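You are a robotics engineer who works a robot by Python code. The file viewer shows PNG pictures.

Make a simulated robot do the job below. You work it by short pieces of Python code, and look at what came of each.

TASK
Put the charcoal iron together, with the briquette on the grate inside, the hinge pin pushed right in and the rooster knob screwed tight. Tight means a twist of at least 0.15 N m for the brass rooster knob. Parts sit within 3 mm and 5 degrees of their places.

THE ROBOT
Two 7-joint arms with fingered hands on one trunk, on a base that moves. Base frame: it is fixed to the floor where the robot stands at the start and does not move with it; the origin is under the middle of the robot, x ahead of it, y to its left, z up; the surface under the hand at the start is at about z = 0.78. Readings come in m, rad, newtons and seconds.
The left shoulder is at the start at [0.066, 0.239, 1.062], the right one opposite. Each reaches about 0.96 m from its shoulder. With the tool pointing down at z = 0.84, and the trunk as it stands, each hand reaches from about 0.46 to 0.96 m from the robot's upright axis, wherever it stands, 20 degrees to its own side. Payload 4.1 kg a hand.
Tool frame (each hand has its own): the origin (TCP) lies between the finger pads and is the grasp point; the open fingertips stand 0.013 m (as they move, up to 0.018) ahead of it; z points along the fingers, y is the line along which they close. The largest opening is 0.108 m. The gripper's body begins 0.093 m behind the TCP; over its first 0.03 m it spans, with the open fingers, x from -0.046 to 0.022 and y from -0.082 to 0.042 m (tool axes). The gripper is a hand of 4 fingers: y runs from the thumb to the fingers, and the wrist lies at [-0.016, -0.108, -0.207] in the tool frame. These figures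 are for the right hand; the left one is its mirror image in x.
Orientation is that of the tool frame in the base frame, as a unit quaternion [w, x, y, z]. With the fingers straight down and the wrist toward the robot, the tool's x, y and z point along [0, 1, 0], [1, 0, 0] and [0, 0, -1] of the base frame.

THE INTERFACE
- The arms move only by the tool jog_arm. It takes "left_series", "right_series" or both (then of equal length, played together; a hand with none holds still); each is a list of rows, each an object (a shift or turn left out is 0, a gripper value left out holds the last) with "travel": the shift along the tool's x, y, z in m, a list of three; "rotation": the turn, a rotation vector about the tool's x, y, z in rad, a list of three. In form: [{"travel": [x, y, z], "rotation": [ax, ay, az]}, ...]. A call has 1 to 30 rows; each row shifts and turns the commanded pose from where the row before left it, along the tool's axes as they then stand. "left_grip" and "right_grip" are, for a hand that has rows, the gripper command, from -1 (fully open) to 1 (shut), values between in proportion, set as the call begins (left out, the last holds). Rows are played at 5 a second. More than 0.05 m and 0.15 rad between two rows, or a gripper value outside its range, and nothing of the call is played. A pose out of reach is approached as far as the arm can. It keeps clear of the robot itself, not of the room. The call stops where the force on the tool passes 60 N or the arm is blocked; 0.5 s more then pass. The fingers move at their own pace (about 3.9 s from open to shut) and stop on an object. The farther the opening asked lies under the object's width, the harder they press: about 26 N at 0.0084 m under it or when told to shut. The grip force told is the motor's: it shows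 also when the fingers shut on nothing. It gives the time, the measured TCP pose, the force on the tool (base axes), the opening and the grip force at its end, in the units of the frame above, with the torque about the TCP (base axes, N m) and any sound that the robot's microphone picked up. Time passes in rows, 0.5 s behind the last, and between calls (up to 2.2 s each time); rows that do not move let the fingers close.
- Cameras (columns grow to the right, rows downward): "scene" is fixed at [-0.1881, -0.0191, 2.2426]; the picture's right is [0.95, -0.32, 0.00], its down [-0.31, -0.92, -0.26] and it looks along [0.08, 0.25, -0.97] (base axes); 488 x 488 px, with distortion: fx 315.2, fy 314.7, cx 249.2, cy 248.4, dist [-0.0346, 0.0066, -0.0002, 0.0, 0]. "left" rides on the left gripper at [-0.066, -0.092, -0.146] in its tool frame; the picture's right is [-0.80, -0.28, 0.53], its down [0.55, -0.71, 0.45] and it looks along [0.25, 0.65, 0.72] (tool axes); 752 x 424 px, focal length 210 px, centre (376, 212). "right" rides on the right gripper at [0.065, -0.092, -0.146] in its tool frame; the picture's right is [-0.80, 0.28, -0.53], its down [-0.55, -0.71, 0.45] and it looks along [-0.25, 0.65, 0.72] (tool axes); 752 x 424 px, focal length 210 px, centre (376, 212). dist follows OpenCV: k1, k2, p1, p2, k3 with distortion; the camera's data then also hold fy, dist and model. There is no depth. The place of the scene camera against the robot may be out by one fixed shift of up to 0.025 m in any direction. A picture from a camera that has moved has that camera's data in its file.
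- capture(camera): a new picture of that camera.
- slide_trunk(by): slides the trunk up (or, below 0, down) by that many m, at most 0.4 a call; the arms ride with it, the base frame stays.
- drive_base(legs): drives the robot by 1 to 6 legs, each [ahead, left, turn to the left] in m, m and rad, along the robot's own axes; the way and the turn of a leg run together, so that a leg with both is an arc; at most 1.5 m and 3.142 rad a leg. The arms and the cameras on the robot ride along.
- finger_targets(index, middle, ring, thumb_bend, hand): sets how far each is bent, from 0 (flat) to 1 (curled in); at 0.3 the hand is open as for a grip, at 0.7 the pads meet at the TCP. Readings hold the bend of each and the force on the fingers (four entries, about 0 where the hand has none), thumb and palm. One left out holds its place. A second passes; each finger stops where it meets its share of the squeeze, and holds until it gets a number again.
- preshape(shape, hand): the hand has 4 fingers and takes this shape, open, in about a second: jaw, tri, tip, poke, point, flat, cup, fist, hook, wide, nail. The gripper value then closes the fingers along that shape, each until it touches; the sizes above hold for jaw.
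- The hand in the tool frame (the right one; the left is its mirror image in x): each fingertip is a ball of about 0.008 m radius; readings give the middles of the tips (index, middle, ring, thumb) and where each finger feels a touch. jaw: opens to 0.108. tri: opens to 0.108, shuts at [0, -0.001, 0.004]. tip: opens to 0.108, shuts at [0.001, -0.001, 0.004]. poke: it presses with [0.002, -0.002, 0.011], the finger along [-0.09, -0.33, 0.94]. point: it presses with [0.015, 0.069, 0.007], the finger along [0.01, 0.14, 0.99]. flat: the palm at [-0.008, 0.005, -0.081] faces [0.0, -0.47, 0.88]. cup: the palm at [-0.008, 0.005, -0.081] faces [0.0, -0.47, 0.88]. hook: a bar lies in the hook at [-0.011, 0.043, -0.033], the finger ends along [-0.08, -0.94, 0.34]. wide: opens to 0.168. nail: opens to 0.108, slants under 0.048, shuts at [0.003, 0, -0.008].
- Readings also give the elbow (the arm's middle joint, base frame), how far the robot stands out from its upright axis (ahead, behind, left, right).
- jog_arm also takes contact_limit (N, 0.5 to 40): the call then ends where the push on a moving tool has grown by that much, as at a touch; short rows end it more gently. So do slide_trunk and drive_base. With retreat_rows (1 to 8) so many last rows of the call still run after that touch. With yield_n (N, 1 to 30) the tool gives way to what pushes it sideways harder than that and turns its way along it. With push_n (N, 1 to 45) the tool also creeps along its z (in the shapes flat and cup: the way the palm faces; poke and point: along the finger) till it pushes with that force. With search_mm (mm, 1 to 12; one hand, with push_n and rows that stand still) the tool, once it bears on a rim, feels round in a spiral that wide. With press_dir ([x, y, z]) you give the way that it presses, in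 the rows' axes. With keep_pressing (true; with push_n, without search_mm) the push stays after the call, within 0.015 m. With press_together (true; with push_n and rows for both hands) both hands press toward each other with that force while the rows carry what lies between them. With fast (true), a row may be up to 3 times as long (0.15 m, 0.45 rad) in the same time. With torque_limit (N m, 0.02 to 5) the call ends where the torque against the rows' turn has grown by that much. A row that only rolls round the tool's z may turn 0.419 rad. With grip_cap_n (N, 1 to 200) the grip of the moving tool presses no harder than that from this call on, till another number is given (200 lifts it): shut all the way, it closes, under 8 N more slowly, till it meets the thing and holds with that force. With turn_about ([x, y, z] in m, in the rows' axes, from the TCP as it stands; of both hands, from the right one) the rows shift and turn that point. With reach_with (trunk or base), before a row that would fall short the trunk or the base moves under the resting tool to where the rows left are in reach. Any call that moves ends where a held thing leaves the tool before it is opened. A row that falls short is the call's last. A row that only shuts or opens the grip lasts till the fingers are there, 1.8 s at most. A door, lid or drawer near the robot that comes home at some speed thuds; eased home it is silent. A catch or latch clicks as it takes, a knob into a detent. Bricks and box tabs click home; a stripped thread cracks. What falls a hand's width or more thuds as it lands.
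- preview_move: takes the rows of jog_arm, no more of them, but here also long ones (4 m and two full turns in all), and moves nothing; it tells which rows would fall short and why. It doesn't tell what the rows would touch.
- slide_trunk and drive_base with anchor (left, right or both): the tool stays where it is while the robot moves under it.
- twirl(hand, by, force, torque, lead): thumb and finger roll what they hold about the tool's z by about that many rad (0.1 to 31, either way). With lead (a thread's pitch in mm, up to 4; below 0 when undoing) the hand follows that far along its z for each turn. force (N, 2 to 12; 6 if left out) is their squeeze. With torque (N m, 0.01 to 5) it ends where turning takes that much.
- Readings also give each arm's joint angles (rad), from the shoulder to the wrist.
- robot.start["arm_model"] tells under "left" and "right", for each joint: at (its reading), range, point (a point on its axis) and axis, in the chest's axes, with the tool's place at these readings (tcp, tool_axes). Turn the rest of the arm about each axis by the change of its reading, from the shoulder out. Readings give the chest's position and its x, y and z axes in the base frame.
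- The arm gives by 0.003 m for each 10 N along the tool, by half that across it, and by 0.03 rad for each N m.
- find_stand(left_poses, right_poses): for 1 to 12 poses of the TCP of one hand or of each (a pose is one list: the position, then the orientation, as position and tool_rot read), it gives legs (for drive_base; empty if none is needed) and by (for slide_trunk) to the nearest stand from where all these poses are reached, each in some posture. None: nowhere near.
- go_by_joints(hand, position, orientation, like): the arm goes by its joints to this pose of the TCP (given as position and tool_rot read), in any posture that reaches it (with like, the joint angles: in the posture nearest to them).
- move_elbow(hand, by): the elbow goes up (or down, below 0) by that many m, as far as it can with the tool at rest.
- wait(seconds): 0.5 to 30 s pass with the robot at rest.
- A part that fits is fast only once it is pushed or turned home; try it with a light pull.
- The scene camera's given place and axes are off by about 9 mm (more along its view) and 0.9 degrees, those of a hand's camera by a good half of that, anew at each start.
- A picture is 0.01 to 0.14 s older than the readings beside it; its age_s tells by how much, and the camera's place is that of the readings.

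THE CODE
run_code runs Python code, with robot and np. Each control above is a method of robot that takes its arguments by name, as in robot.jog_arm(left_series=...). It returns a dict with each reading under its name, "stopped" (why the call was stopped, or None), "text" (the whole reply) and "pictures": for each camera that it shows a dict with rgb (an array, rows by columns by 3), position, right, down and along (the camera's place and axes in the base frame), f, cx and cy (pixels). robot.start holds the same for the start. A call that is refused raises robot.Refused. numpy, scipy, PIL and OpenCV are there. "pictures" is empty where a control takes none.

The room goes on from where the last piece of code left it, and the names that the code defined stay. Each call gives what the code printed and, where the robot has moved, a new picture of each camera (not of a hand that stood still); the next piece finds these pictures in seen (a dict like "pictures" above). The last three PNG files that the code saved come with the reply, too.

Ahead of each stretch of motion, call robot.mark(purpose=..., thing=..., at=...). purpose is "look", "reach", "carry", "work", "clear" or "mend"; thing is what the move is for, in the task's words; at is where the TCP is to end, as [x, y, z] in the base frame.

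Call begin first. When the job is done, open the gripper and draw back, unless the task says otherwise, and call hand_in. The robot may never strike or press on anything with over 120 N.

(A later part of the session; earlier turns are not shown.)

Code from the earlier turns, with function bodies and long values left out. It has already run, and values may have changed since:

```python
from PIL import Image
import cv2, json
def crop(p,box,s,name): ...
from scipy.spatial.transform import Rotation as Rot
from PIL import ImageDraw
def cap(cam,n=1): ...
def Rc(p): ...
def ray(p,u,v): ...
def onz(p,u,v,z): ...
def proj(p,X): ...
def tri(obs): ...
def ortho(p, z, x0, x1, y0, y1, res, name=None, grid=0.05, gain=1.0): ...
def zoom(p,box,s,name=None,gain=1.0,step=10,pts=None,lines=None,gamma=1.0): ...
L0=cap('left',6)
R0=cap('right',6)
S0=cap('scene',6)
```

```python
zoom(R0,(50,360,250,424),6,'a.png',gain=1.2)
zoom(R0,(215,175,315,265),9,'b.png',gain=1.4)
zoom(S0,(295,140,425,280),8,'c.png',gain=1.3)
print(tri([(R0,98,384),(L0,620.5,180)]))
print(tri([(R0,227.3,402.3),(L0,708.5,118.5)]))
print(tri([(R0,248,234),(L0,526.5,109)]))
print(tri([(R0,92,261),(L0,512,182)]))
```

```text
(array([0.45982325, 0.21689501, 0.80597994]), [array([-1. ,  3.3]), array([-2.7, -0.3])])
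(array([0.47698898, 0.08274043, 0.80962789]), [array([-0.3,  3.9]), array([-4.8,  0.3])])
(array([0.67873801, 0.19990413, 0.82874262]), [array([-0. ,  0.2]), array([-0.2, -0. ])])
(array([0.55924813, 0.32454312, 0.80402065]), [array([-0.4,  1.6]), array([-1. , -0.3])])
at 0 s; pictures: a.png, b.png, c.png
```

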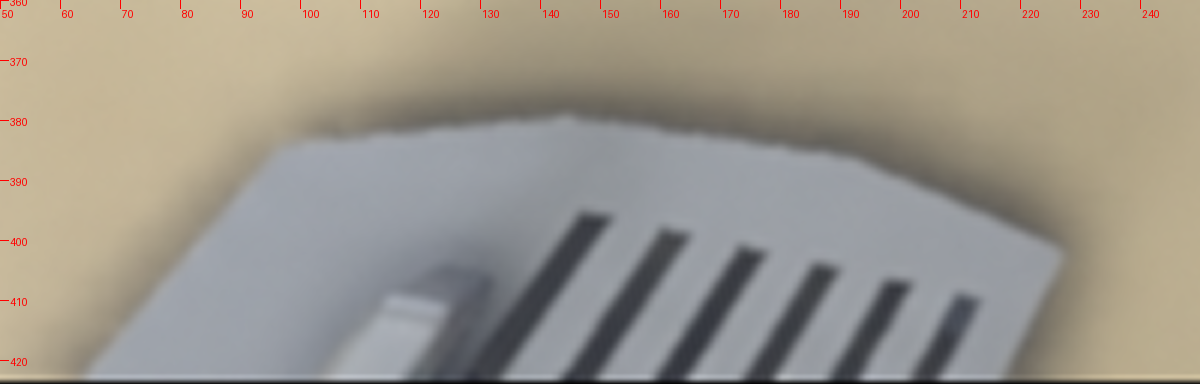

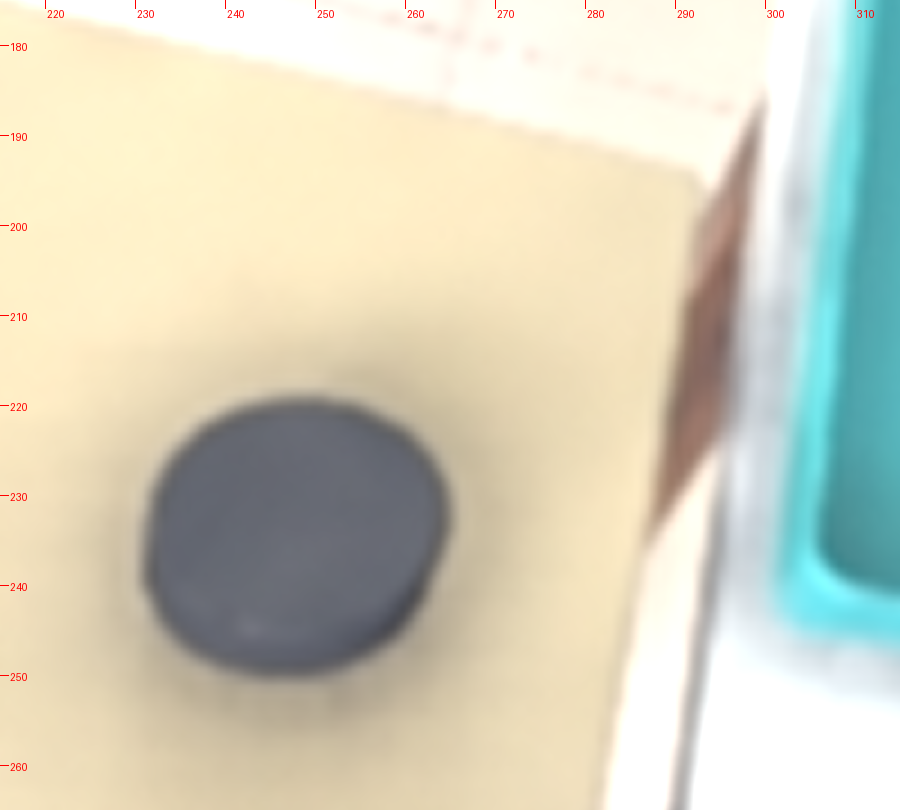

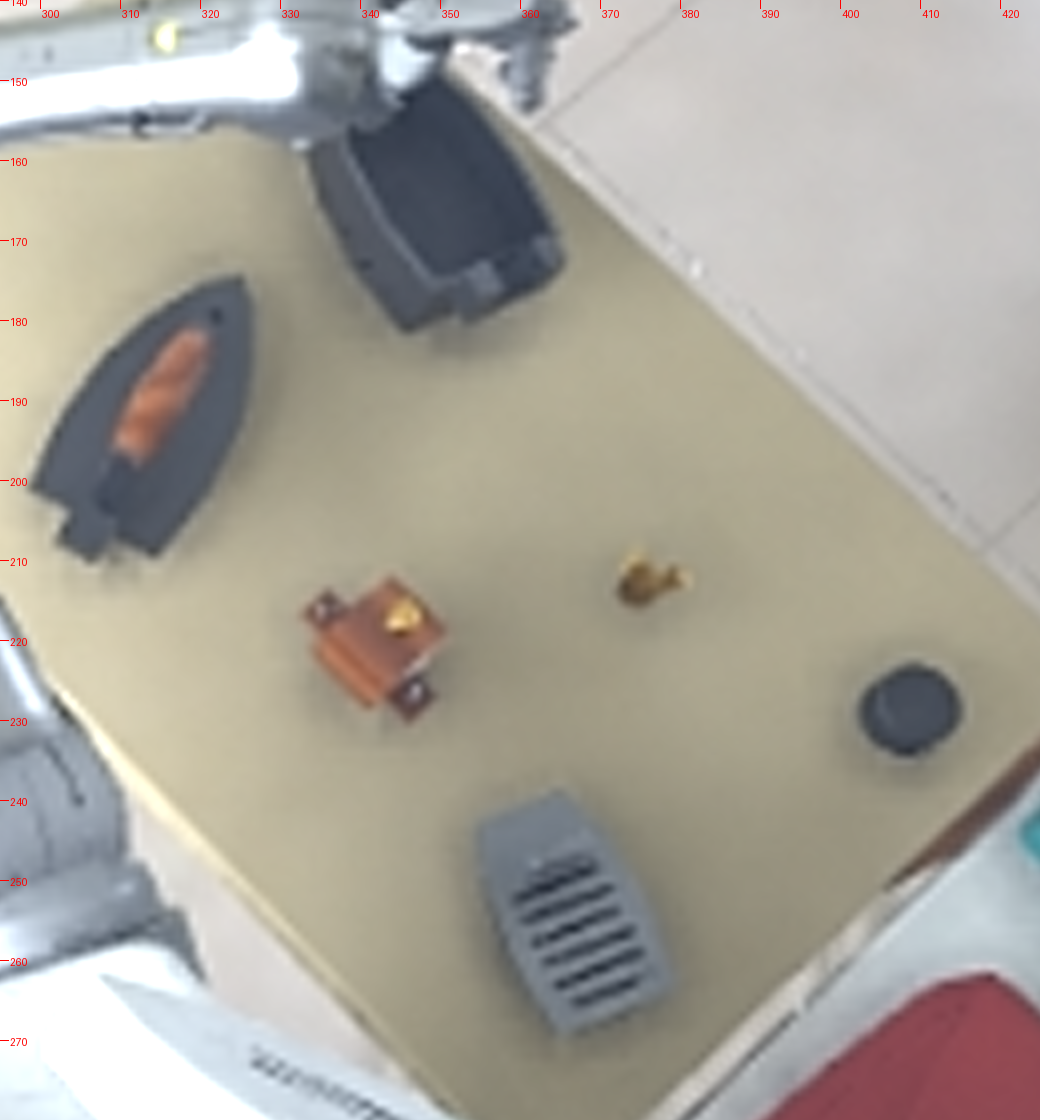

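```python
from scipy.spatial.transform import Slerp
from scipy.optimize import least_squares
np.set_printoptions(precision=4,suppress=True,linewidth=160)
ST={'r':robot.start}
def q2R(q): return Rot.from_quat([q[1],q[2],q[3],q[0]]).as_matrix()
def R2q(R): x,y,z,w=Rot.from_matrix(R).as_quat(); return [float(w),float(x),float(y),float(z)]
def pose(h,r=None):
    r=r or ST['r']; return np.array(r[h+'_position'],float),q2R(r[h+'_tool_rot'])
def Rz(deg): return Rot.from_euler('z',deg,degrees=True).as_matrix()
def Rx(deg): return Rot.from_euler('x',deg,degrees=True).as_matrix()
def Ry(deg): return Rot.from_euler('y',deg,degrees=True).as_matrix()
D0=np.array([[0,1,0],[1,0,0],[0,0,-1.]]).T
def down(yaw): return Rz(yaw)@D0   # tool y points along heading yaw
def rows_from(poses):
    rows=[]
    for (p0,R0_),(p1,R1_) in zip(poses[:-1],poses[1:]):
        rows.append({'travel':[float(v) for v in R0_.T@(p1-p0)],'rotation':[float(v) for v in Rot.from_matrix(R0_.T@R1_).as_rotvec()]})
    return rows
def path(start,wps,v=0.035,w=0.12,blend=0.25,ease=True,n=None):
    pts=[start]+[(np.array(p,float),R) for p,R in wps]
    seg=[max(np.linalg.norm(b[0]-a[0])/v,Rot.from_matrix(a[1].T@b[1]).magnitude()/w,1e-3) for a,b in zip(pts[:-1],pts[1:])]
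    T=np.concatenate([[0],np.cumsum(seg)]); Pp=np.array([p for p,_ in pts]); sl=Slerp(T,Rot.from_matrix(np.array([R for _,R in pts])))
    lin=lambda t: np.array([np.interp(t,T,Pp[:,k]) for k in range(3)])
    def pos(t):
        for i in range(1,len(T)-1):
            b=blend*2*min(seg[i-1],seg[i])/1.0*0.999
            b=min(b,0.5*seg[i-1],0.5*seg[i])
            if b>0 and abs(t-T[i])<b:
                s=(t-T[i]+b)/(2*b); return (1-s)**2*lin(T[i]-b)+2*s*(1-s)*Pp[i]+s*s*lin(T[i]+b)
        return lin(t)
    N=n or max(1,int(np.ceil(T[-1]+(1.5 if ease else 0))))
    wt=np.ones(N)
    if ease and N>=5: wt[0]=wt[-1]=0.45; wt[1]=wt[-2]=0.85
    elif ease and N>=3: wt[0]=wt[-1]=0.6
    ts=np.concatenate([[0],np.cumsum(wt)])/wt.sum()*T[-1]; ts[-1]=T[-1]; ts=np.clip(ts,0,T[-1])
    return [(pos(t),sl(t).as_matrix()) for t in ts]
def show(r,h):
    p,R=pose(h,r)
    print('t',r['time_s'],'stopped:',r['stopped']); print(' pos',p,'y',R[:,1],'z',R[:,2])
    print(' F',r[h+'_ft_force'],'T',r[h+'_ft_torque'],'w',r[h+'_grip_width'],'gf',r[h+'_gripper_force'],'ff',r[h+'_finger forces'])
    print(' q',r[h+'_joint angles'],'tips',r[h+'_fingertips'])
    for k in r:
        if k not in robot.start and k!='pictures': print(' ',k,':',r[k])
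LOG=[]
def move(h,wps,grip=None,v=0.035,w=0.12,still=0,ease=True,n=None,start=None,quiet=False,blend=0.25,**kw):
    ps=path(start or pose(h),wps,v,w,ease=ease,n=n,blend=blend); rows=rows_from(ps)+[{}]*still
    k=int(np.ceil(len(rows)/30)); m=int(np.ceil(len(rows)/k))
    for i in range(0,len(rows),m):
        a={h+'_series':rows[i:i+m]}
        if grip is not None: a[h+'_grip']=float(grip)
        r=robot.jog_arm(**a,**kw); ST['r']=r; LOG.append(r)
        if r['stopped']: break
    if not quiet: show(r,h)
    return r
def hold(h,n,grip=None,**kw):
    a={h+'_series':[{'travel':[0,0,0]}]*n}
    if grip is not None: a[h+'_grip']=float(grip)
    r=robot.jog_arm(**a,**kw); ST['r']=r; LOG.append(r); show(r,h); return r
def preview(h,wps):
    r=robot.preview_move(**{h+'_series':rows_from([pose(h)]+[(np.array(p,float),R) for p,R in wps])}); print(r['text']); return r
def g(width): return 1-2*width/0.108
AM=robot.start['arm_model']
def fk(h,q,chest=None):
    m=AM[h]; R=np.eye(3); t=np.zeros(3); pts=[]
    for i in range(7):
        a=np.array(m['axis'][i]); a/=np.linalg.norm(a); c=np.array(m['point'][i]); pts.append(R@c+t)
        Ri=Rot.from_rotvec(a*(q[i]-m['at'][i])).as_matrix()
        t=R@(c-Ri@c)+t; R=R@Ri
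    cp,cR=chest or (np.array(ST['r']['chest position']),np.array(ST['r']['chest axes']).T)
    return cp+cR@(R@np.array(m['tcp'])+t), cR@R@np.array(m['tool_axes']).T, np.array([cp+cR@x for x in pts])
def ik(h,p,R,q0,chest=None,wreg=0.01):
    rg=np.array(AM[h]['range'])
    def f(q):
        pp,RR,_=fk(h,q,chest); return np.concatenate([(pp-p)*5,Rot.from_matrix(RR.T@R).as_rotvec(),wreg*(q-q0)])
    s=least_squares(f,np.clip(q0,rg[:,0]+0.031,rg[:,1]-0.031),bounds=(rg[:,0]+0.03,rg[:,1]-0.03))
    return s.x,np.linalg.norm(s.fun[:6]),np.min(np.minimum(s.x-rg[:,0],rg[:,1]-s.x))
def iktrack(h,wps,q0=None,start=None,chest=None):
    q=np.array(q0 if q0 is not None else ST['r'][h+'_joint angles']); cur=start or pose(h)
    for wp in wps:
        worst=0
        for p,R in path(cur,[wp],0.08,0.3,ease=False)[1:]:
            q,e,m=ik(h,p,R,q,chest); worst=max(worst,e)
        cur=(np.array(wp[0],float),wp[1]); print(np.array(wp[0]),'q',q.round(2),'err %.3f margin %.2f'%(worst,m),'elbow',fk(h,q,chest)[2][3].round(2))
    return q
for yaw in (-88,92):
    w=[([0.43,0.18,0.95],down(yaw)),([0.43,0.18,0.82],down(yaw)),([0.43,0.18,0.95],down(yaw)),([0.53,0.66,0.95],down(yaw+7)),([0.53,0.66,0.84],down(yaw+7))]
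    preview('left',w); iktrack('left',w)
```

```text
every row is in reach
left fingertips at the last pose, as now bent (base frame): [[0.528, 0.598, 0.837], [0.547, 0.6, 0.837], [0.565, 0.602, 0.841], [0.525, 0.721, 0.839]]
[0.43 0.18 0.95] q [ 0.79  1.13 -0.25  2.43  1.91 -1.45 -0.14] err 0.000 margin 0.08 elbow [0.29 0.55 0.99]
[0.43 0.18 0.82] q [ 0.52  1.06 -0.41  2.46  1.59 -1.35 -0.29] err 0.000 margin 0.06 elbow [0.25 0.55 0.91]
[0.43 0.18 0.95] q [ 0.79  1.14 -0.26  2.43  1.92 -1.44 -0.14] err 0.000 margin 0.08 elbow [0.29 0.55 0.99]
[0.53 0.66 0.95] q [ 0.9   1.4  -0.37  0.93  1.97 -1.98 -1.47] err 0.000 margin 0.03 elbow [0.25 0.59 1.08]
[0.53 0.66 0.84] q [ 0.7   1.35 -0.37  0.97  1.96 -1.81 -1.58] err 0.000 margin 0.20 elbow [0.24 0.59 1.03]
left hand would fall short: row 1, 2, 3, 4 (row 1: joint 4 at its end (1 is at the shoulder); short by 0.267 m and 1.117 rad; another posture of the arm reaches the last pose; with reach_with the robot looks for a place from which the rows are in reach)
left fingertips at the last pose, as now bent (base frame): [[0.527, 0.721, 0.837], [0.508, 0.719, 0.837], [0.49, 0.716, 0.841], [0.53, 0.598, 0.839]]
[0.43 0.18 0.95] q [-1.11  2.54  1.52  2.39  1.95 -1.69  2.97] err 0.323 margin 0.03 elbow [0.29 0.47 1.26]
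[0.43 0.18 0.82] q [-1.12  2.54  1.14  2.48  1.67 -1.32  2.97] err 0.484 margin 0.03 elbow [0.29 0.48 1.25]
[0.43 0.18 0.95] q [-1.11  2.54  1.52  2.39  1.95 -1.69  2.97] err 0.389 margin 0.03 elbow [0.29 0.47 1.26]
[0.53 0.66 0.95] q [-1.12  2.21  0.91  1.66  1.42 -1.54  2.12] err 0.134 margin 0.03 elbow [0.19 0.56 1.22]
[0.53 0.66 0.84] q [-1.12  2.37  0.54  1.69  1.46 -1.18  2.3 ] err 0.000 margin 0.03 elbow [0.24 0.53 1.23]
at 0 s; pictures: scene
```

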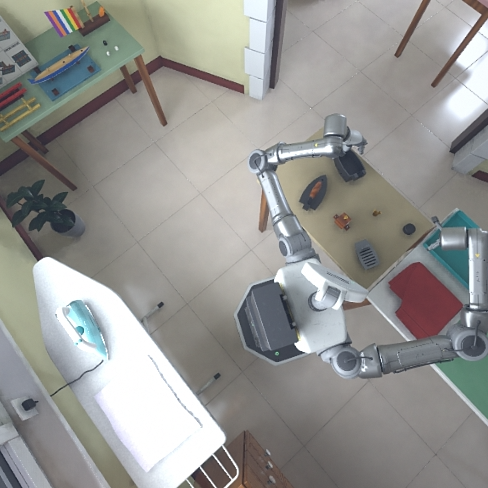

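```python
cp=np.array(robot.start['chest position']); cR=np.array(robot.start['chest axes']).T
for dz in (0.10,0.15,0.2):
    print('dz',dz)
    ch=(cp+[0,0,dz],cR); st=(pose('left')[0]+[0,0,dz],pose('left')[1])
    yaw=-88
    w=[([0.43,0.18,0.93],down(yaw)),([0.43,0.18,0.82],down(yaw)),([0.43,0.18,0.93],down(yaw)),([0.53,0.66,0.93],down(yaw+7)),([0.53,0.66,0.84],down(yaw+7)),
       ([0.68,0.2,0.93],down(-60)),([0.68,0.2,0.82],down(-60)),([0.53,0.6,0.84],down(-81)),([0.31,0.52,0.95],down(-54)),([0.31,0.52,0.87],down(-54)),([0.53,0.63,0.98],down(9)),([0.53,0.63,0.92],down(9)),([0.56,0.32,0.82],down(0)),([0.51,0.72,0.88],down(30))]
    iktrack('left',w,start=st,chest=ch)
for z in (0.85,0.86):
    print(z,[onz(L0,u,v,z) for u,v in [(406,225.3),(427.7,253.7),(370.7,292.3),(360.8,267.8),(415.3,216.5),(432.7,239)]])
print('tab',[onz(L0,u,v,0.83) for u,v in [(659,159),(666,154.5),(703.5,169),(696,173.5)]],[onz(L0,u,v,0.805) for u,v in [(652.3,169),(685.5,184)]])
```

```text
dz 0.1
[0.43 0.18 0.93] q [ 0.49  0.96 -0.3   2.46  1.59 -1.48 -0.27] err 0.027 margin 0.05 elbow [0.25 0.53 0.98]
[0.43 0.18 0.82] q [ 0.32  0.88 -0.45  2.37  1.34 -1.39 -0.46] err 0.000 margin 0.14 elbow [0.21 0.52 0.93]
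[0.43 0.18 0.93] q [ 0.5   0.97 -0.31  2.46  1.59 -1.47 -0.27] err 0.000 margin 0.05 elbow [0.25 0.53 0.99]
[0.53 0.66 0.93] q [ 0.63  1.22 -0.06  0.98  1.73 -1.94 -1.54] err 0.000 margin 0.07 elbow [0.25 0.58 1.09]
[0.53 0.66 0.84] q [ 0.58  1.13 -0.1   0.89  1.66 -1.83 -1.68] err 0.000 margin 0.18 elbow [0.25 0.57 1.06]
[0.68 0.2  0.93] q [ 0.79  0.7  -0.38  1.75  1.24 -1.49 -0.25] err 0.000 margin 0.51 elbow [0.36 0.44 0.99]
[0.68 0.2  0.82] q [ 0.67  0.64 -0.45  1.66  1.14 -1.34 -0.38] err 0.000 margin 0.67 elbow [0.33 0.43 0.94]
[0.53 0.6  0.84] q [ 0.42  1.12 -0.03  1.23  1.72 -1.75 -1.45] err 0.000 margin 0.26 elbow [0.21 0.57 1.03]
[0.31 0.52 0.95] q [-0.49  1.03  0.9   2.25  1.86 -1.63 -0.65] err 0.000 margin 0.26 elbow [-0.05  0.57  1.01]
[0.31 0.52 0.87] q [-0.5   0.92  0.73  2.23  1.7  -1.56 -0.77] err 0.000 margin 0.29 elbow [-0.06  0.55  0.97]
[0.53 0.63 0.98] q [ 0.08  1.17  0.34  1.88  1.06 -1.46  0.32] err 0.000 margin 0.54 elbow [0.12 0.59 1.02]
[0.53 0.63 0.92] q [ 0.03  1.09  0.3   1.87  0.98 -1.38  0.29] err 0.000 margin 0.63 elbow [0.11 0.58 0.99]
[0.56 0.32 0.82] q [ 0.22  0.7  -0.31  2.2   0.42 -1.52  0.66] err 0.000 margin 0.31 elbow [0.18 0.48 0.88]
[0.51 0.72 0.88] q [ 0.02  1.02  0.32  1.69  0.75 -1.34  0.45] err 0.000 margin 0.67 elbow [0.1  0.57 0.97]
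dz 0.15
[0.43 0.18 0.93] q [ 0.37  0.84 -0.31  2.43  1.45 -1.54 -0.36] err 0.034 margin 0.08 elbow [0.23 0.51 0.98]
[0.43 0.18 0.82] q [ 0.22  0.77 -0.45  2.29  1.23 -1.42 -0.57] err 0.000 margin 0.22 elbow [0.18 0.49 0.94]
[0.43 0.18 0.93] q [ 0.38  0.85 -0.31  2.43  1.45 -1.53 -0.36] err 0.000 margin 0.08 elbow [0.23 0.51 0.99]
[0.53 0.66 0.93] q [ 0.59  1.15 -0.04  0.94  1.65 -1.9  -1.61] err 0.000 margin 0.11 elbow [0.25 0.57 1.12]
[0.53 0.66 0.84] q [ 0.6   1.06 -0.11  0.77  1.57 -1.79 -1.79] err 0.000 margin 0.21 elbow [0.27 0.55 1.09]
[0.68 0.2  0.93] q [ 0.71  0.61 -0.34  1.72  1.14 -1.49 -0.33] err 0.000 margin 0.52 elbow [0.35 0.42 1.  ]
[0.68 0.2  0.82] q [ 0.61  0.55 -0.41  1.59  1.06 -1.32 -0.48] err 0.000 margin 0.69 elbow [0.32 0.4  0.96]
[0.53 0.6  0.84] q [ 0.41  1.05 -0.03  1.16  1.64 -1.73 -1.53] err 0.000 margin 0.28 elbow [0.22 0.56 1.05]
[0.31 0.52 0.95] q [-0.5   0.97  0.79  2.24  1.76 -1.59 -0.72] err 0.000 margin 0.27 elbow [-0.06  0.56  1.04]
[0.31 0.52 0.87] q [-0.49  0.87  0.62  2.18  1.6  -1.52 -0.85] err 0.000 margin 0.33 elbow [-0.07  0.54  1.  ]
[0.53 0.63 0.98] q [ 0.08  1.02  0.35  1.87  0.94 -1.47  0.24] err 0.000 margin 0.53 elbow [0.12 0.57 1.02]
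[0.53 0.63 0.92] q [ 0.04  0.94  0.3   1.83  0.87 -1.37  0.2 ] err 0.000 margin 0.63 elbow [0.11 0.56 1.  ]
[0.56 0.32 0.82] q [ 0.14  0.54 -0.25  2.11  0.3  -1.46  0.51] err 0.000 margin 0.41 elbow [0.16 0.43 0.89]
[0.51 0.72 0.88] q [ 0.04  0.9   0.34  1.64  0.65 -1.31  0.36] err 0.000 margin 0.70 elbow [0.11 0.55 0.98]
dz 0.2
[0.43 0.18 0.93] q [-1.12  2.54  0.61  2.41  1.57 -0.   -0.33] err 0.232 margin 0.03 elbow [0.29 0.49 1.44]
[0.43 0.18 0.82] q [-1.12  2.54  0.49  2.41  1.82  0.09 -0.68] err 0.676 margin 0.03 elbow [0.29 0.49 1.44]
[0.43 0.18 0.93] q [-1.12  2.54  0.61  2.41  1.57 -0.   -0.33] err 0.447 margin 0.03 elbow [0.29 0.49 1.44]
[0.53 0.66 0.93] q [-1.12  2.48 -0.18  1.47  0.62  0.86  0.35] err 0.451 margin 0.03 elbow [0.26 0.52 1.43]
[0.53 0.66 0.84] q [-1.12  2.46 -0.15  1.67  0.79  0.59  0.11] err 0.708 margin 0.03 elbow [0.25 0.53 1.43]
[0.68 0.2  0.93] q [-1.12  2.54  0.7   2.05  1.64  0.02  0.02] err 0.714 margin 0.03 elbow [0.29 0.49 1.44]
[0.68 0.2  0.82] q [-1.12  2.54  0.62  2.09  2.    0.1  -0.39] err 1.104 margin 0.03 elbow [0.29 0.49 1.44]
[0.53 0.6  0.84] q [-1.12  2.54 -0.13  1.75  0.87  0.58  0.09] err 0.922 margin 0.03 elbow [0.27 0.5  1.43]
[0.31 0.52 0.95] q [-0.68  2.39 -0.7   2.17  0.96  0.69  0.1 ] err 0.380 margin 0.18 elbow [0.18 0.53 1.48]
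[0.31 0.52 0.87] q [-0.58  1.92 -0.6   1.98  0.31  0.41  0.56] err 0.001 margin 0.53 elbow [0.08 0.61 1.37]
[0.53 0.63 0.98] q [-1.12  2.12  0.3   1.75  0.75 -0.11  1.38] err 0.001 margin 0.03 elbow [0.16 0.58 1.4 ]
[0.53 0.63 0.92] q [-1.12  2.51  0.09  1.74  2.47  0.23  0.02] err 0.090 margin 0.03 elbow [0.27 0.51 1.43]
[0.56 0.32 0.82] q [-1.12  2.54  0.43  2.11  2.83  0.37 -0.44] err 0.691 margin 0.03 elbow [0.28 0.49 1.44]
[0.51 0.72 0.88] q [-1.12  2.42  0.05  1.65  2.83  0.2  -0.13] err 0.556 margin 0.03 elbow [0.25 0.53 1.43]
0.85 [array([0.5768, 0.5521, 0.85  ]), array([0.4934, 0.5391, 0.85  ]), array([0.483 , 0.6829, 0.85  ]), array([0.5453, 0.6904, 0.85  ]), array([0.5831, 0.5246, 0.85  ]), array([0.5148, 0.5165, 0.85  ])]
0.86 [array([0.5699, 0.5501, 0.86  ]), array([0.4887, 0.5374, 0.86  ]), array([0.4786, 0.6774, 0.86  ]), array([0.5393, 0.6847, 0.86  ]), array([0.5761, 0.5233, 0.86  ]), array([0.5096, 0.5154, 0.86  ])]
tab [array([0.4496, 0.1779, 0.83  ]), array([0.4505, 0.168 , 0.83  ]), array([0.4111, 0.1654, 0.83  ]), array([0.4103, 0.1747, 0.83  ])] [array([0.4496, 0.1773, 0.805 ]), array([0.4103, 0.1753, 0.805 ])]
at 0 s; pictures: none, as the robot has not moved
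```

```python
def snap(cam,n=5):
    p=cap(cam,n)
    if cam!='scene': p['tool']=pose(cam); p['tips']=np.array(ST['r'][cam+'_fingertips'])
    p['cam']=cam
    return p
L0['tool']=pose('left'); R0['tool']=pose('right'); L0['cam']='left'; R0['cam']='right'; S0['cam']='scene'
L0['tips']=np.array(robot.start['left_fingertips']); R0['tips']=np.array(robot.start['right_fingertips'])
robot.mark(purpose='reach',thing='grate',at=[0.43,0.172,0.82])
r=robot.slide_trunk(by=0.10); ST['r']=r; show(r,'left')
r=robot.preshape(shape='tri',hand='left'); ST['r']=r; show(r,'left')
r=move('left',[([0.46,0.42,1.02],down(-25))],grip=g(0.05))
print(r['left_elbow'],r['chest position'])
L1=snap('left'); S1=snap('scene'); R1=snap('right')
```

```text
t 1.8 stopped: None
 pos [0.405  0.5382 1.1867] y [ 1.     -0.0028 -0.0014] z [-0.0014 -0.0014 -1.    ]
 F [0.7, 0.0, -0.2] T [-0.02, -0.02, 0.01] w 0.1075 gf 0.0 ff [0.1, 0.1, 0.1, 0.0, 0.0, 0.0]
 q [-0.201, 1.487, 1.005, 2.169, 1.653, -1.719, 0.497] tips [[-0.0078, 0.0608, 0.0038], [0.0092, 0.0625, 0.0035], [0.0287, 0.0617, -0.0004], [0.007, -0.061, 0.002]]
t 2.7 stopped: None
 pos [0.4058 0.5399 1.1891] y [ 1.     -0.0028 -0.0014] z [-0.0014 -0.0014 -1.    ]
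 F [-0.1, -0.6, 0.0] T [-0.01, 0.0, 0.0] w 0.1055 gf 0.0 ff [0.1, 0.1, 0.0, 0.0, 0.0, 0.0]
 q [-0.201, 1.485, 1.005, 2.168, 1.651, -1.719, 0.496] tips [[-0.01, 0.0606, 0.0043], [0.0092, 0.0625, 0.0035], [0.0271, -0.0091, -0.0533], [0.007, -0.061, 0.002]]
t 5.4 stopped: None
 pos [0.4582 0.4186 1.021 ] y [ 0.9077 -0.4196  0.0022] z [ 0.0034  0.0022 -1.    ]
 F [-0.3, 0.0, -0.5] T [-0.02, 0.0, 0.01] w 0.0503 gf 0.1 ff [0.1, 0.0, 0.1, 0.0, 0.0, 0.1]
 q [-0.147, 1.414, 0.429, 2.4, 1.471, -1.262, 0.323] tips [[-0.009, 0.0329, 0.0038], [0.0105, 0.0333, 0.0048], [0.0267, -0.0078, -0.0588], [0.0025, -0.0332, 0.0027]]
  left joints allow a turn about the tool's z of : [3.491, -0.524]
[0.0743, 0.6203, 1.1148] [0.0044, 0.0019, 1.1626]
at 5 s; pictures: scene, right, left
```

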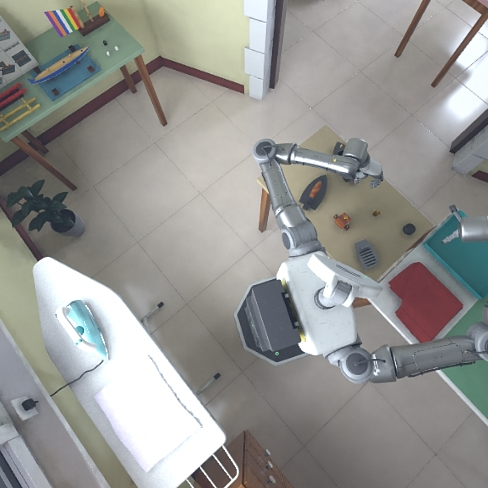

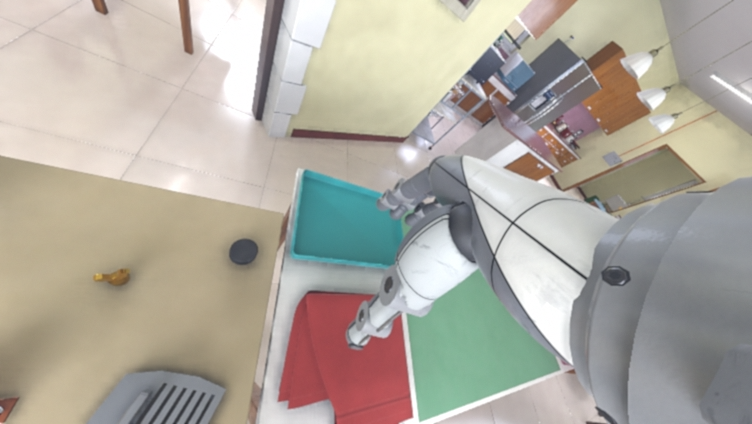

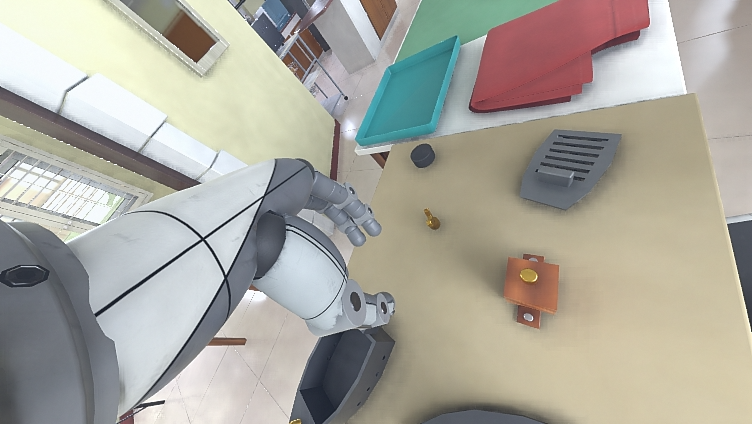

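```python
r=move('left',[([0.43,0.19,0.90],down(-87))],grip=g(0.04))
print(r['left_elbow'],r['chest position'])
L2=snap('left'); S2=snap('scene'); R2=snap('right')
zoom(L1,(280,315,410,424),8,'a.png',gain=1.7)
zoom(L1,(510,120,630,220),9,'b.png',gain=1.5)
zoom(S2,(295,120,385,220),10,'c.png',gain=1.5)
```

```text
t 8.2 stopped: None
 pos [0.43   0.1904 0.9003] y [ 0.052  -0.9986 -0.0021] z [-0.004   0.0019 -1.    ]
 F [-0.2, 0.1, -0.6] T [0.02, 0.02, -0.04] w 0.0386 gf 0.0 ff [0.0, 0.1, 0.0, 0.1, 0.1, 0.1]
 q [0.48, 1.089, -0.438, 2.459, 1.552, -1.299, -0.312] tips [[-0.0094, 0.0281, 0.0045], [0.0098, 0.0267, 0.0041], [0.0267, -0.0078, -0.0588], [0.0021, -0.0285, 0.0032]]
  left joints allow a turn about the tool's z of : [3.316, -0.175]
[0.2347, 0.559, 1.0172] [0.0044, 0.0015, 1.161]
at 8 s; pictures: scene, left, a.png, b.png, c.png
```

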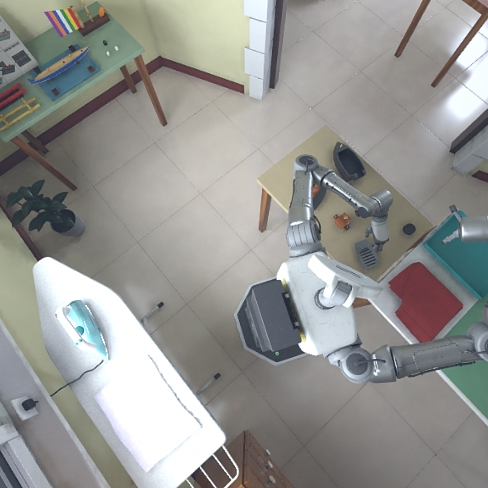

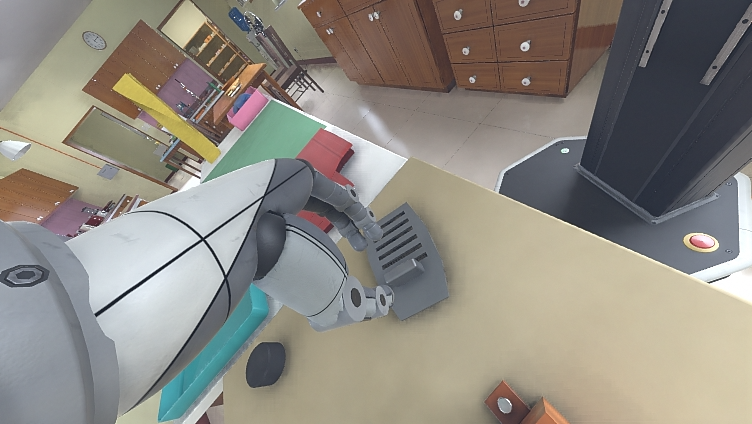

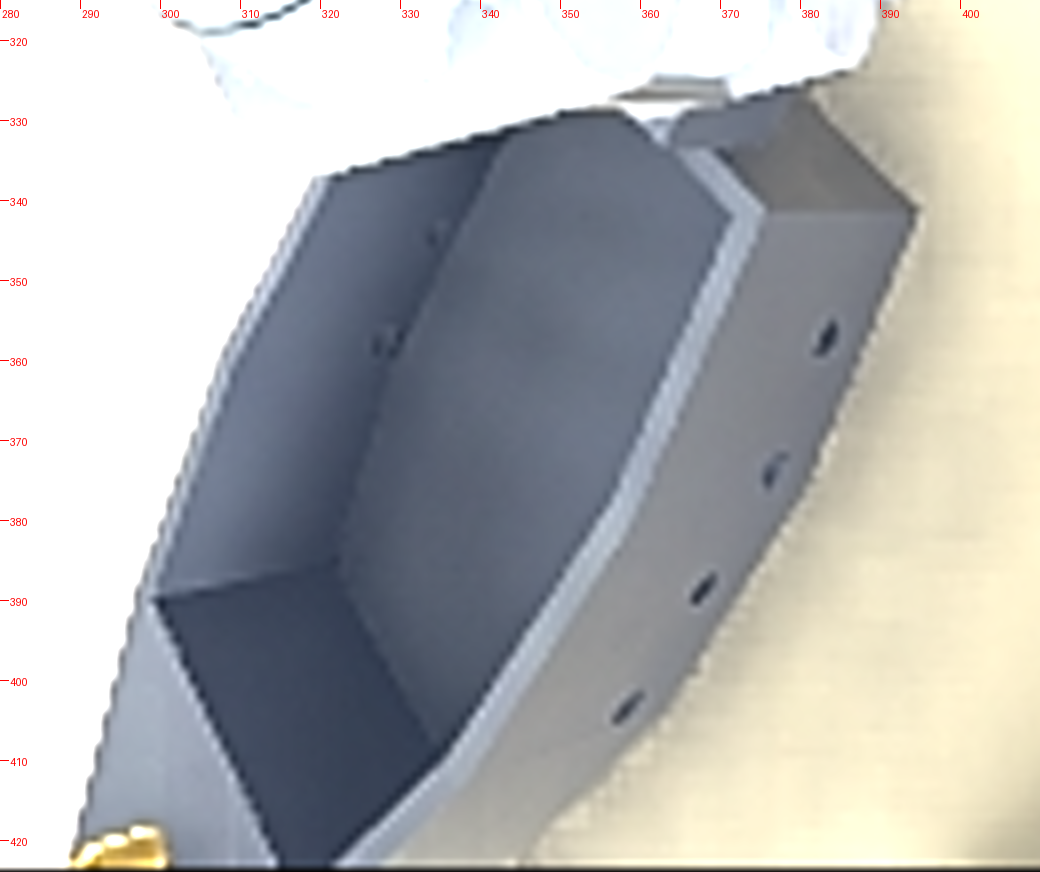

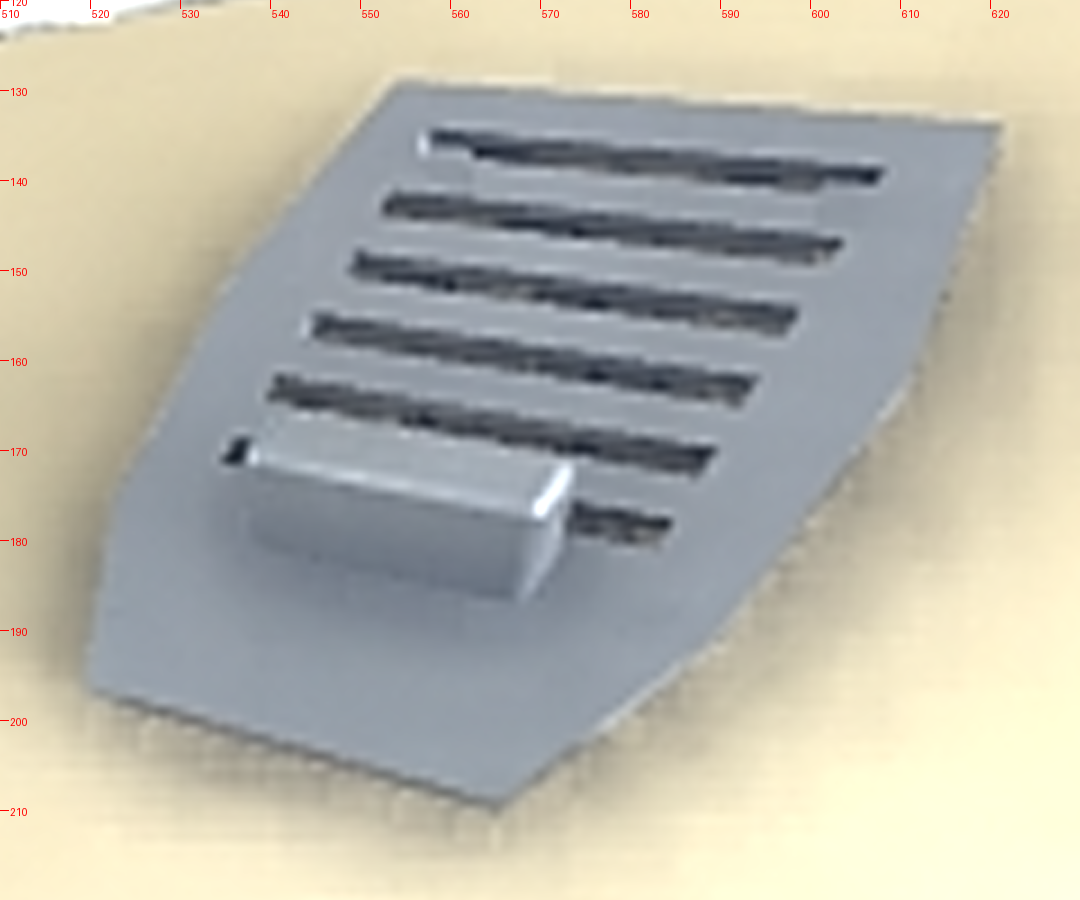

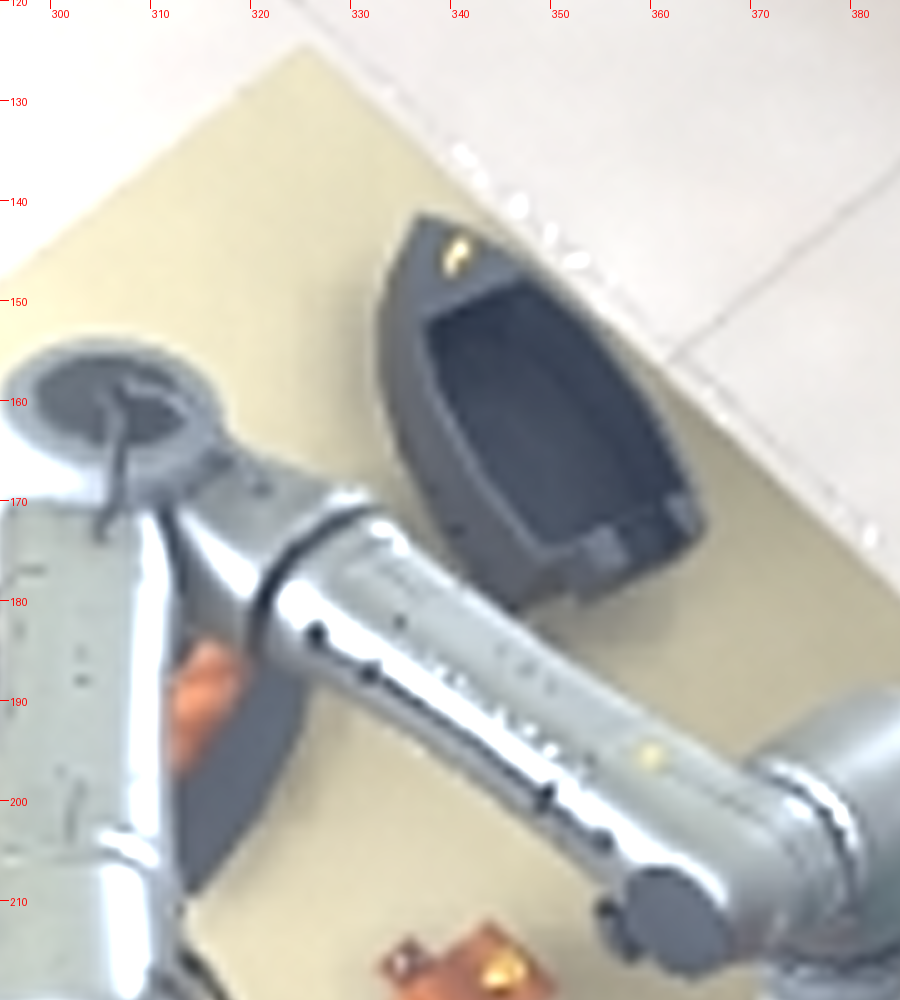

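```python
zoom(L2,(330,190,470,330),8,'a.png',gain=1.4)
zoom(L1,(490,240,580,335),10,'b.png',gain=1.2)
zoom(R1,(80,350,240,424),7,'c.png',gain=1.3)
```

```text
at 8 s; pictures: a.png, b.png, c.png
```

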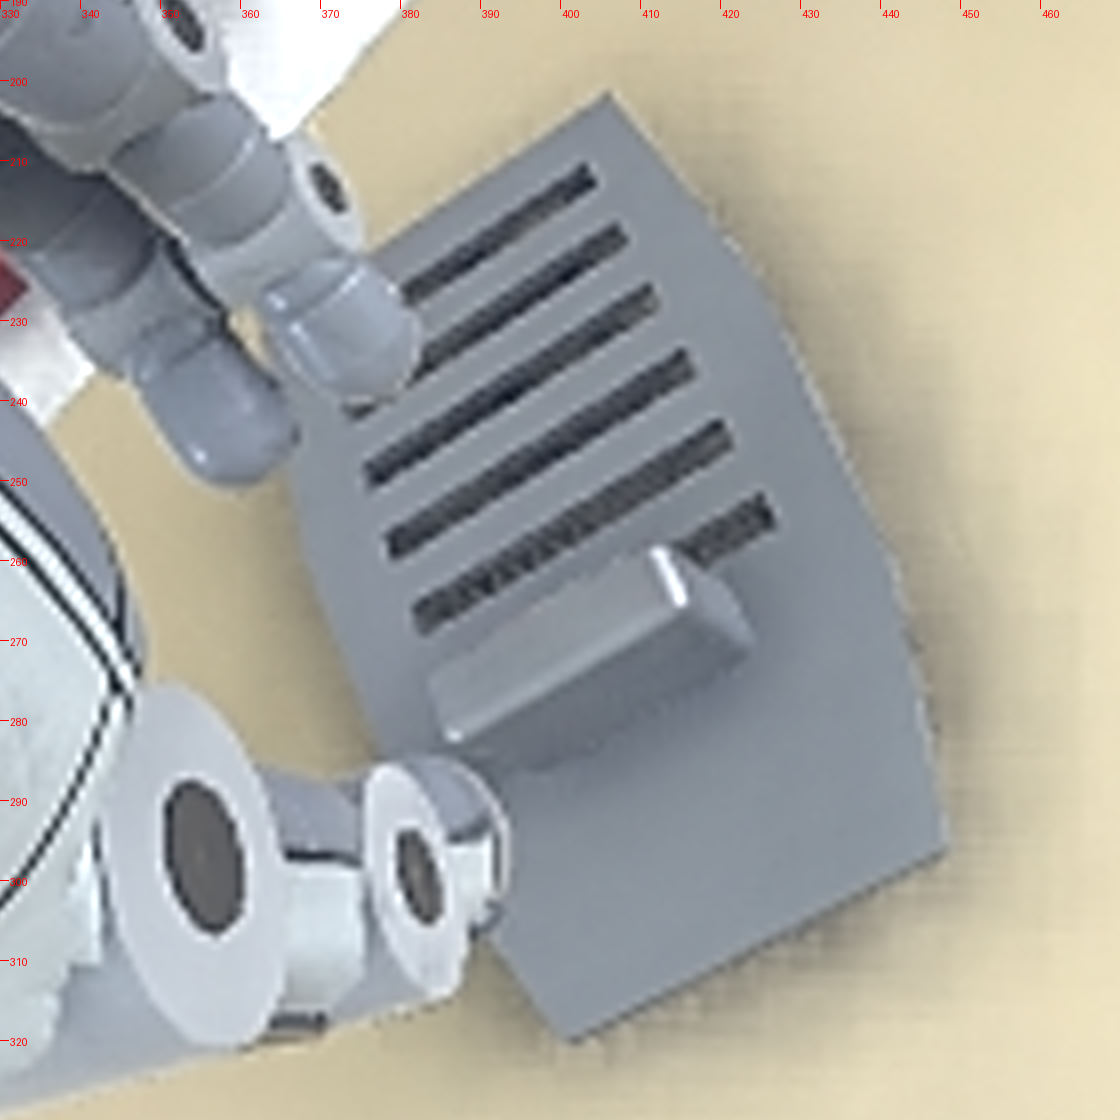

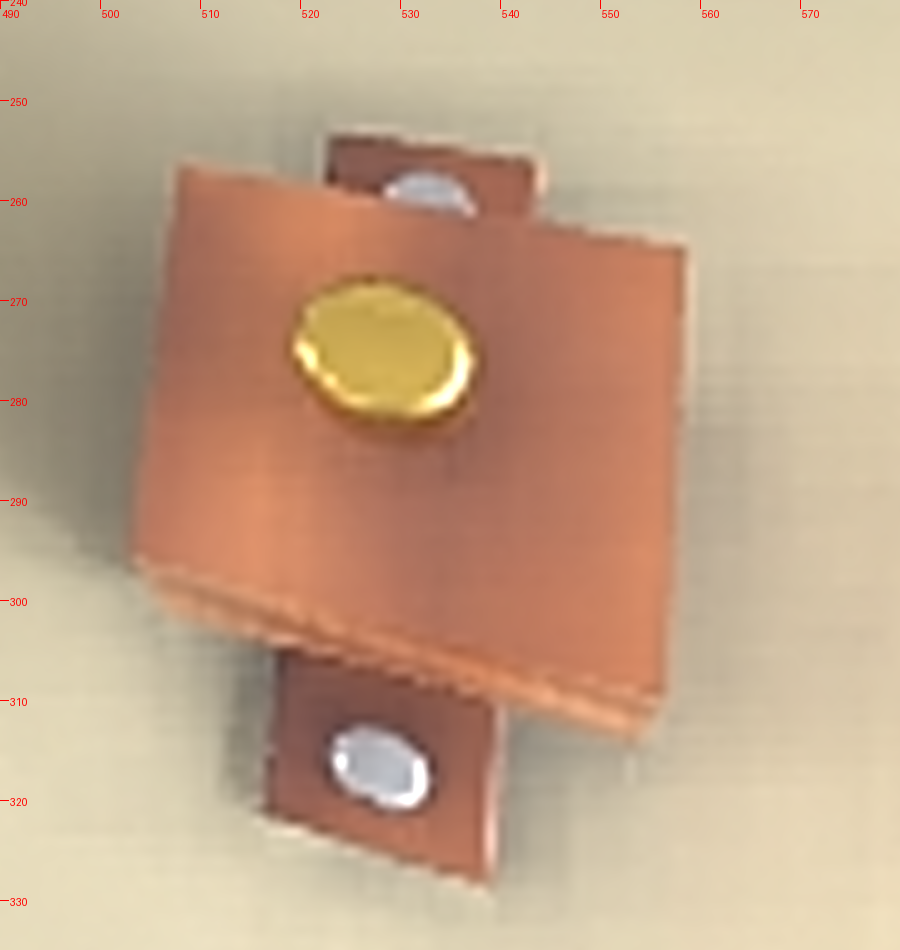

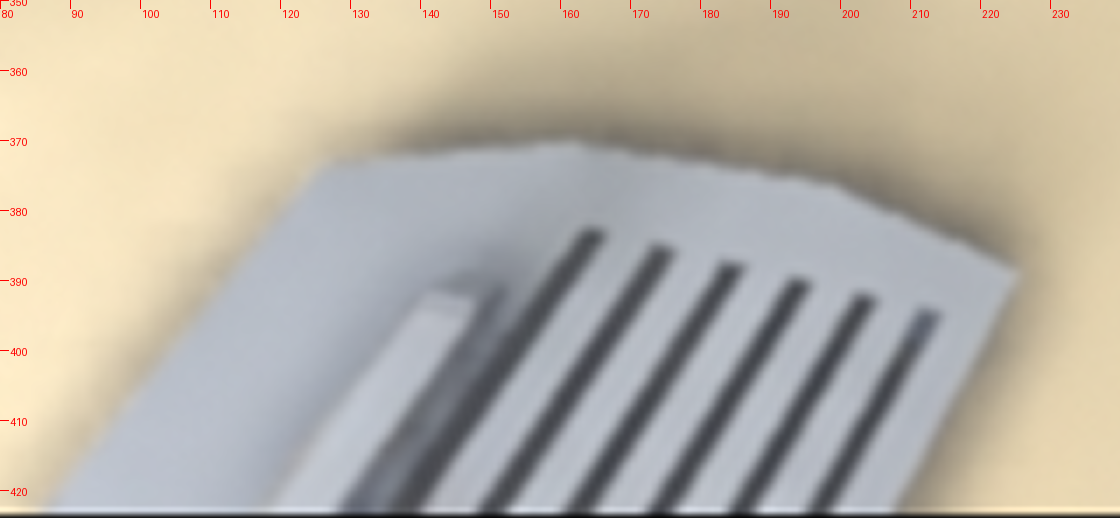

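```python
def multi(items,name):
    ims=[zoom(*it[:3],**(it[3] if len(it)>3 else {})) for it in items]
    W=sum(i.width for i in ims); H=max(i.height for i in ims); o=Image.new('RGB',(W,H)); x=0
    for i in ims: o.paste(i,(x,0)); x+=i.width
    o.save(name)
multi([(L2,(235,335,295,395),10,dict(gain=1.8)),(L2,(480,370,540,424),10,dict(gain=1.2))],'a.png')
multi([(L1,(405,135,445,175),12,dict(gain=1.6)),(L1,(410,200,450,240),12,dict(gain=1.3))],'b.png')
multi([(L2,(395,140,435,180),10),(L1,(675,75,715,115),10),(R1,(225,230,265,270),10,dict(gain=1.5))],'c.png')
```

```text
at 8 s; pictures: a.png, b.png, c.png
```

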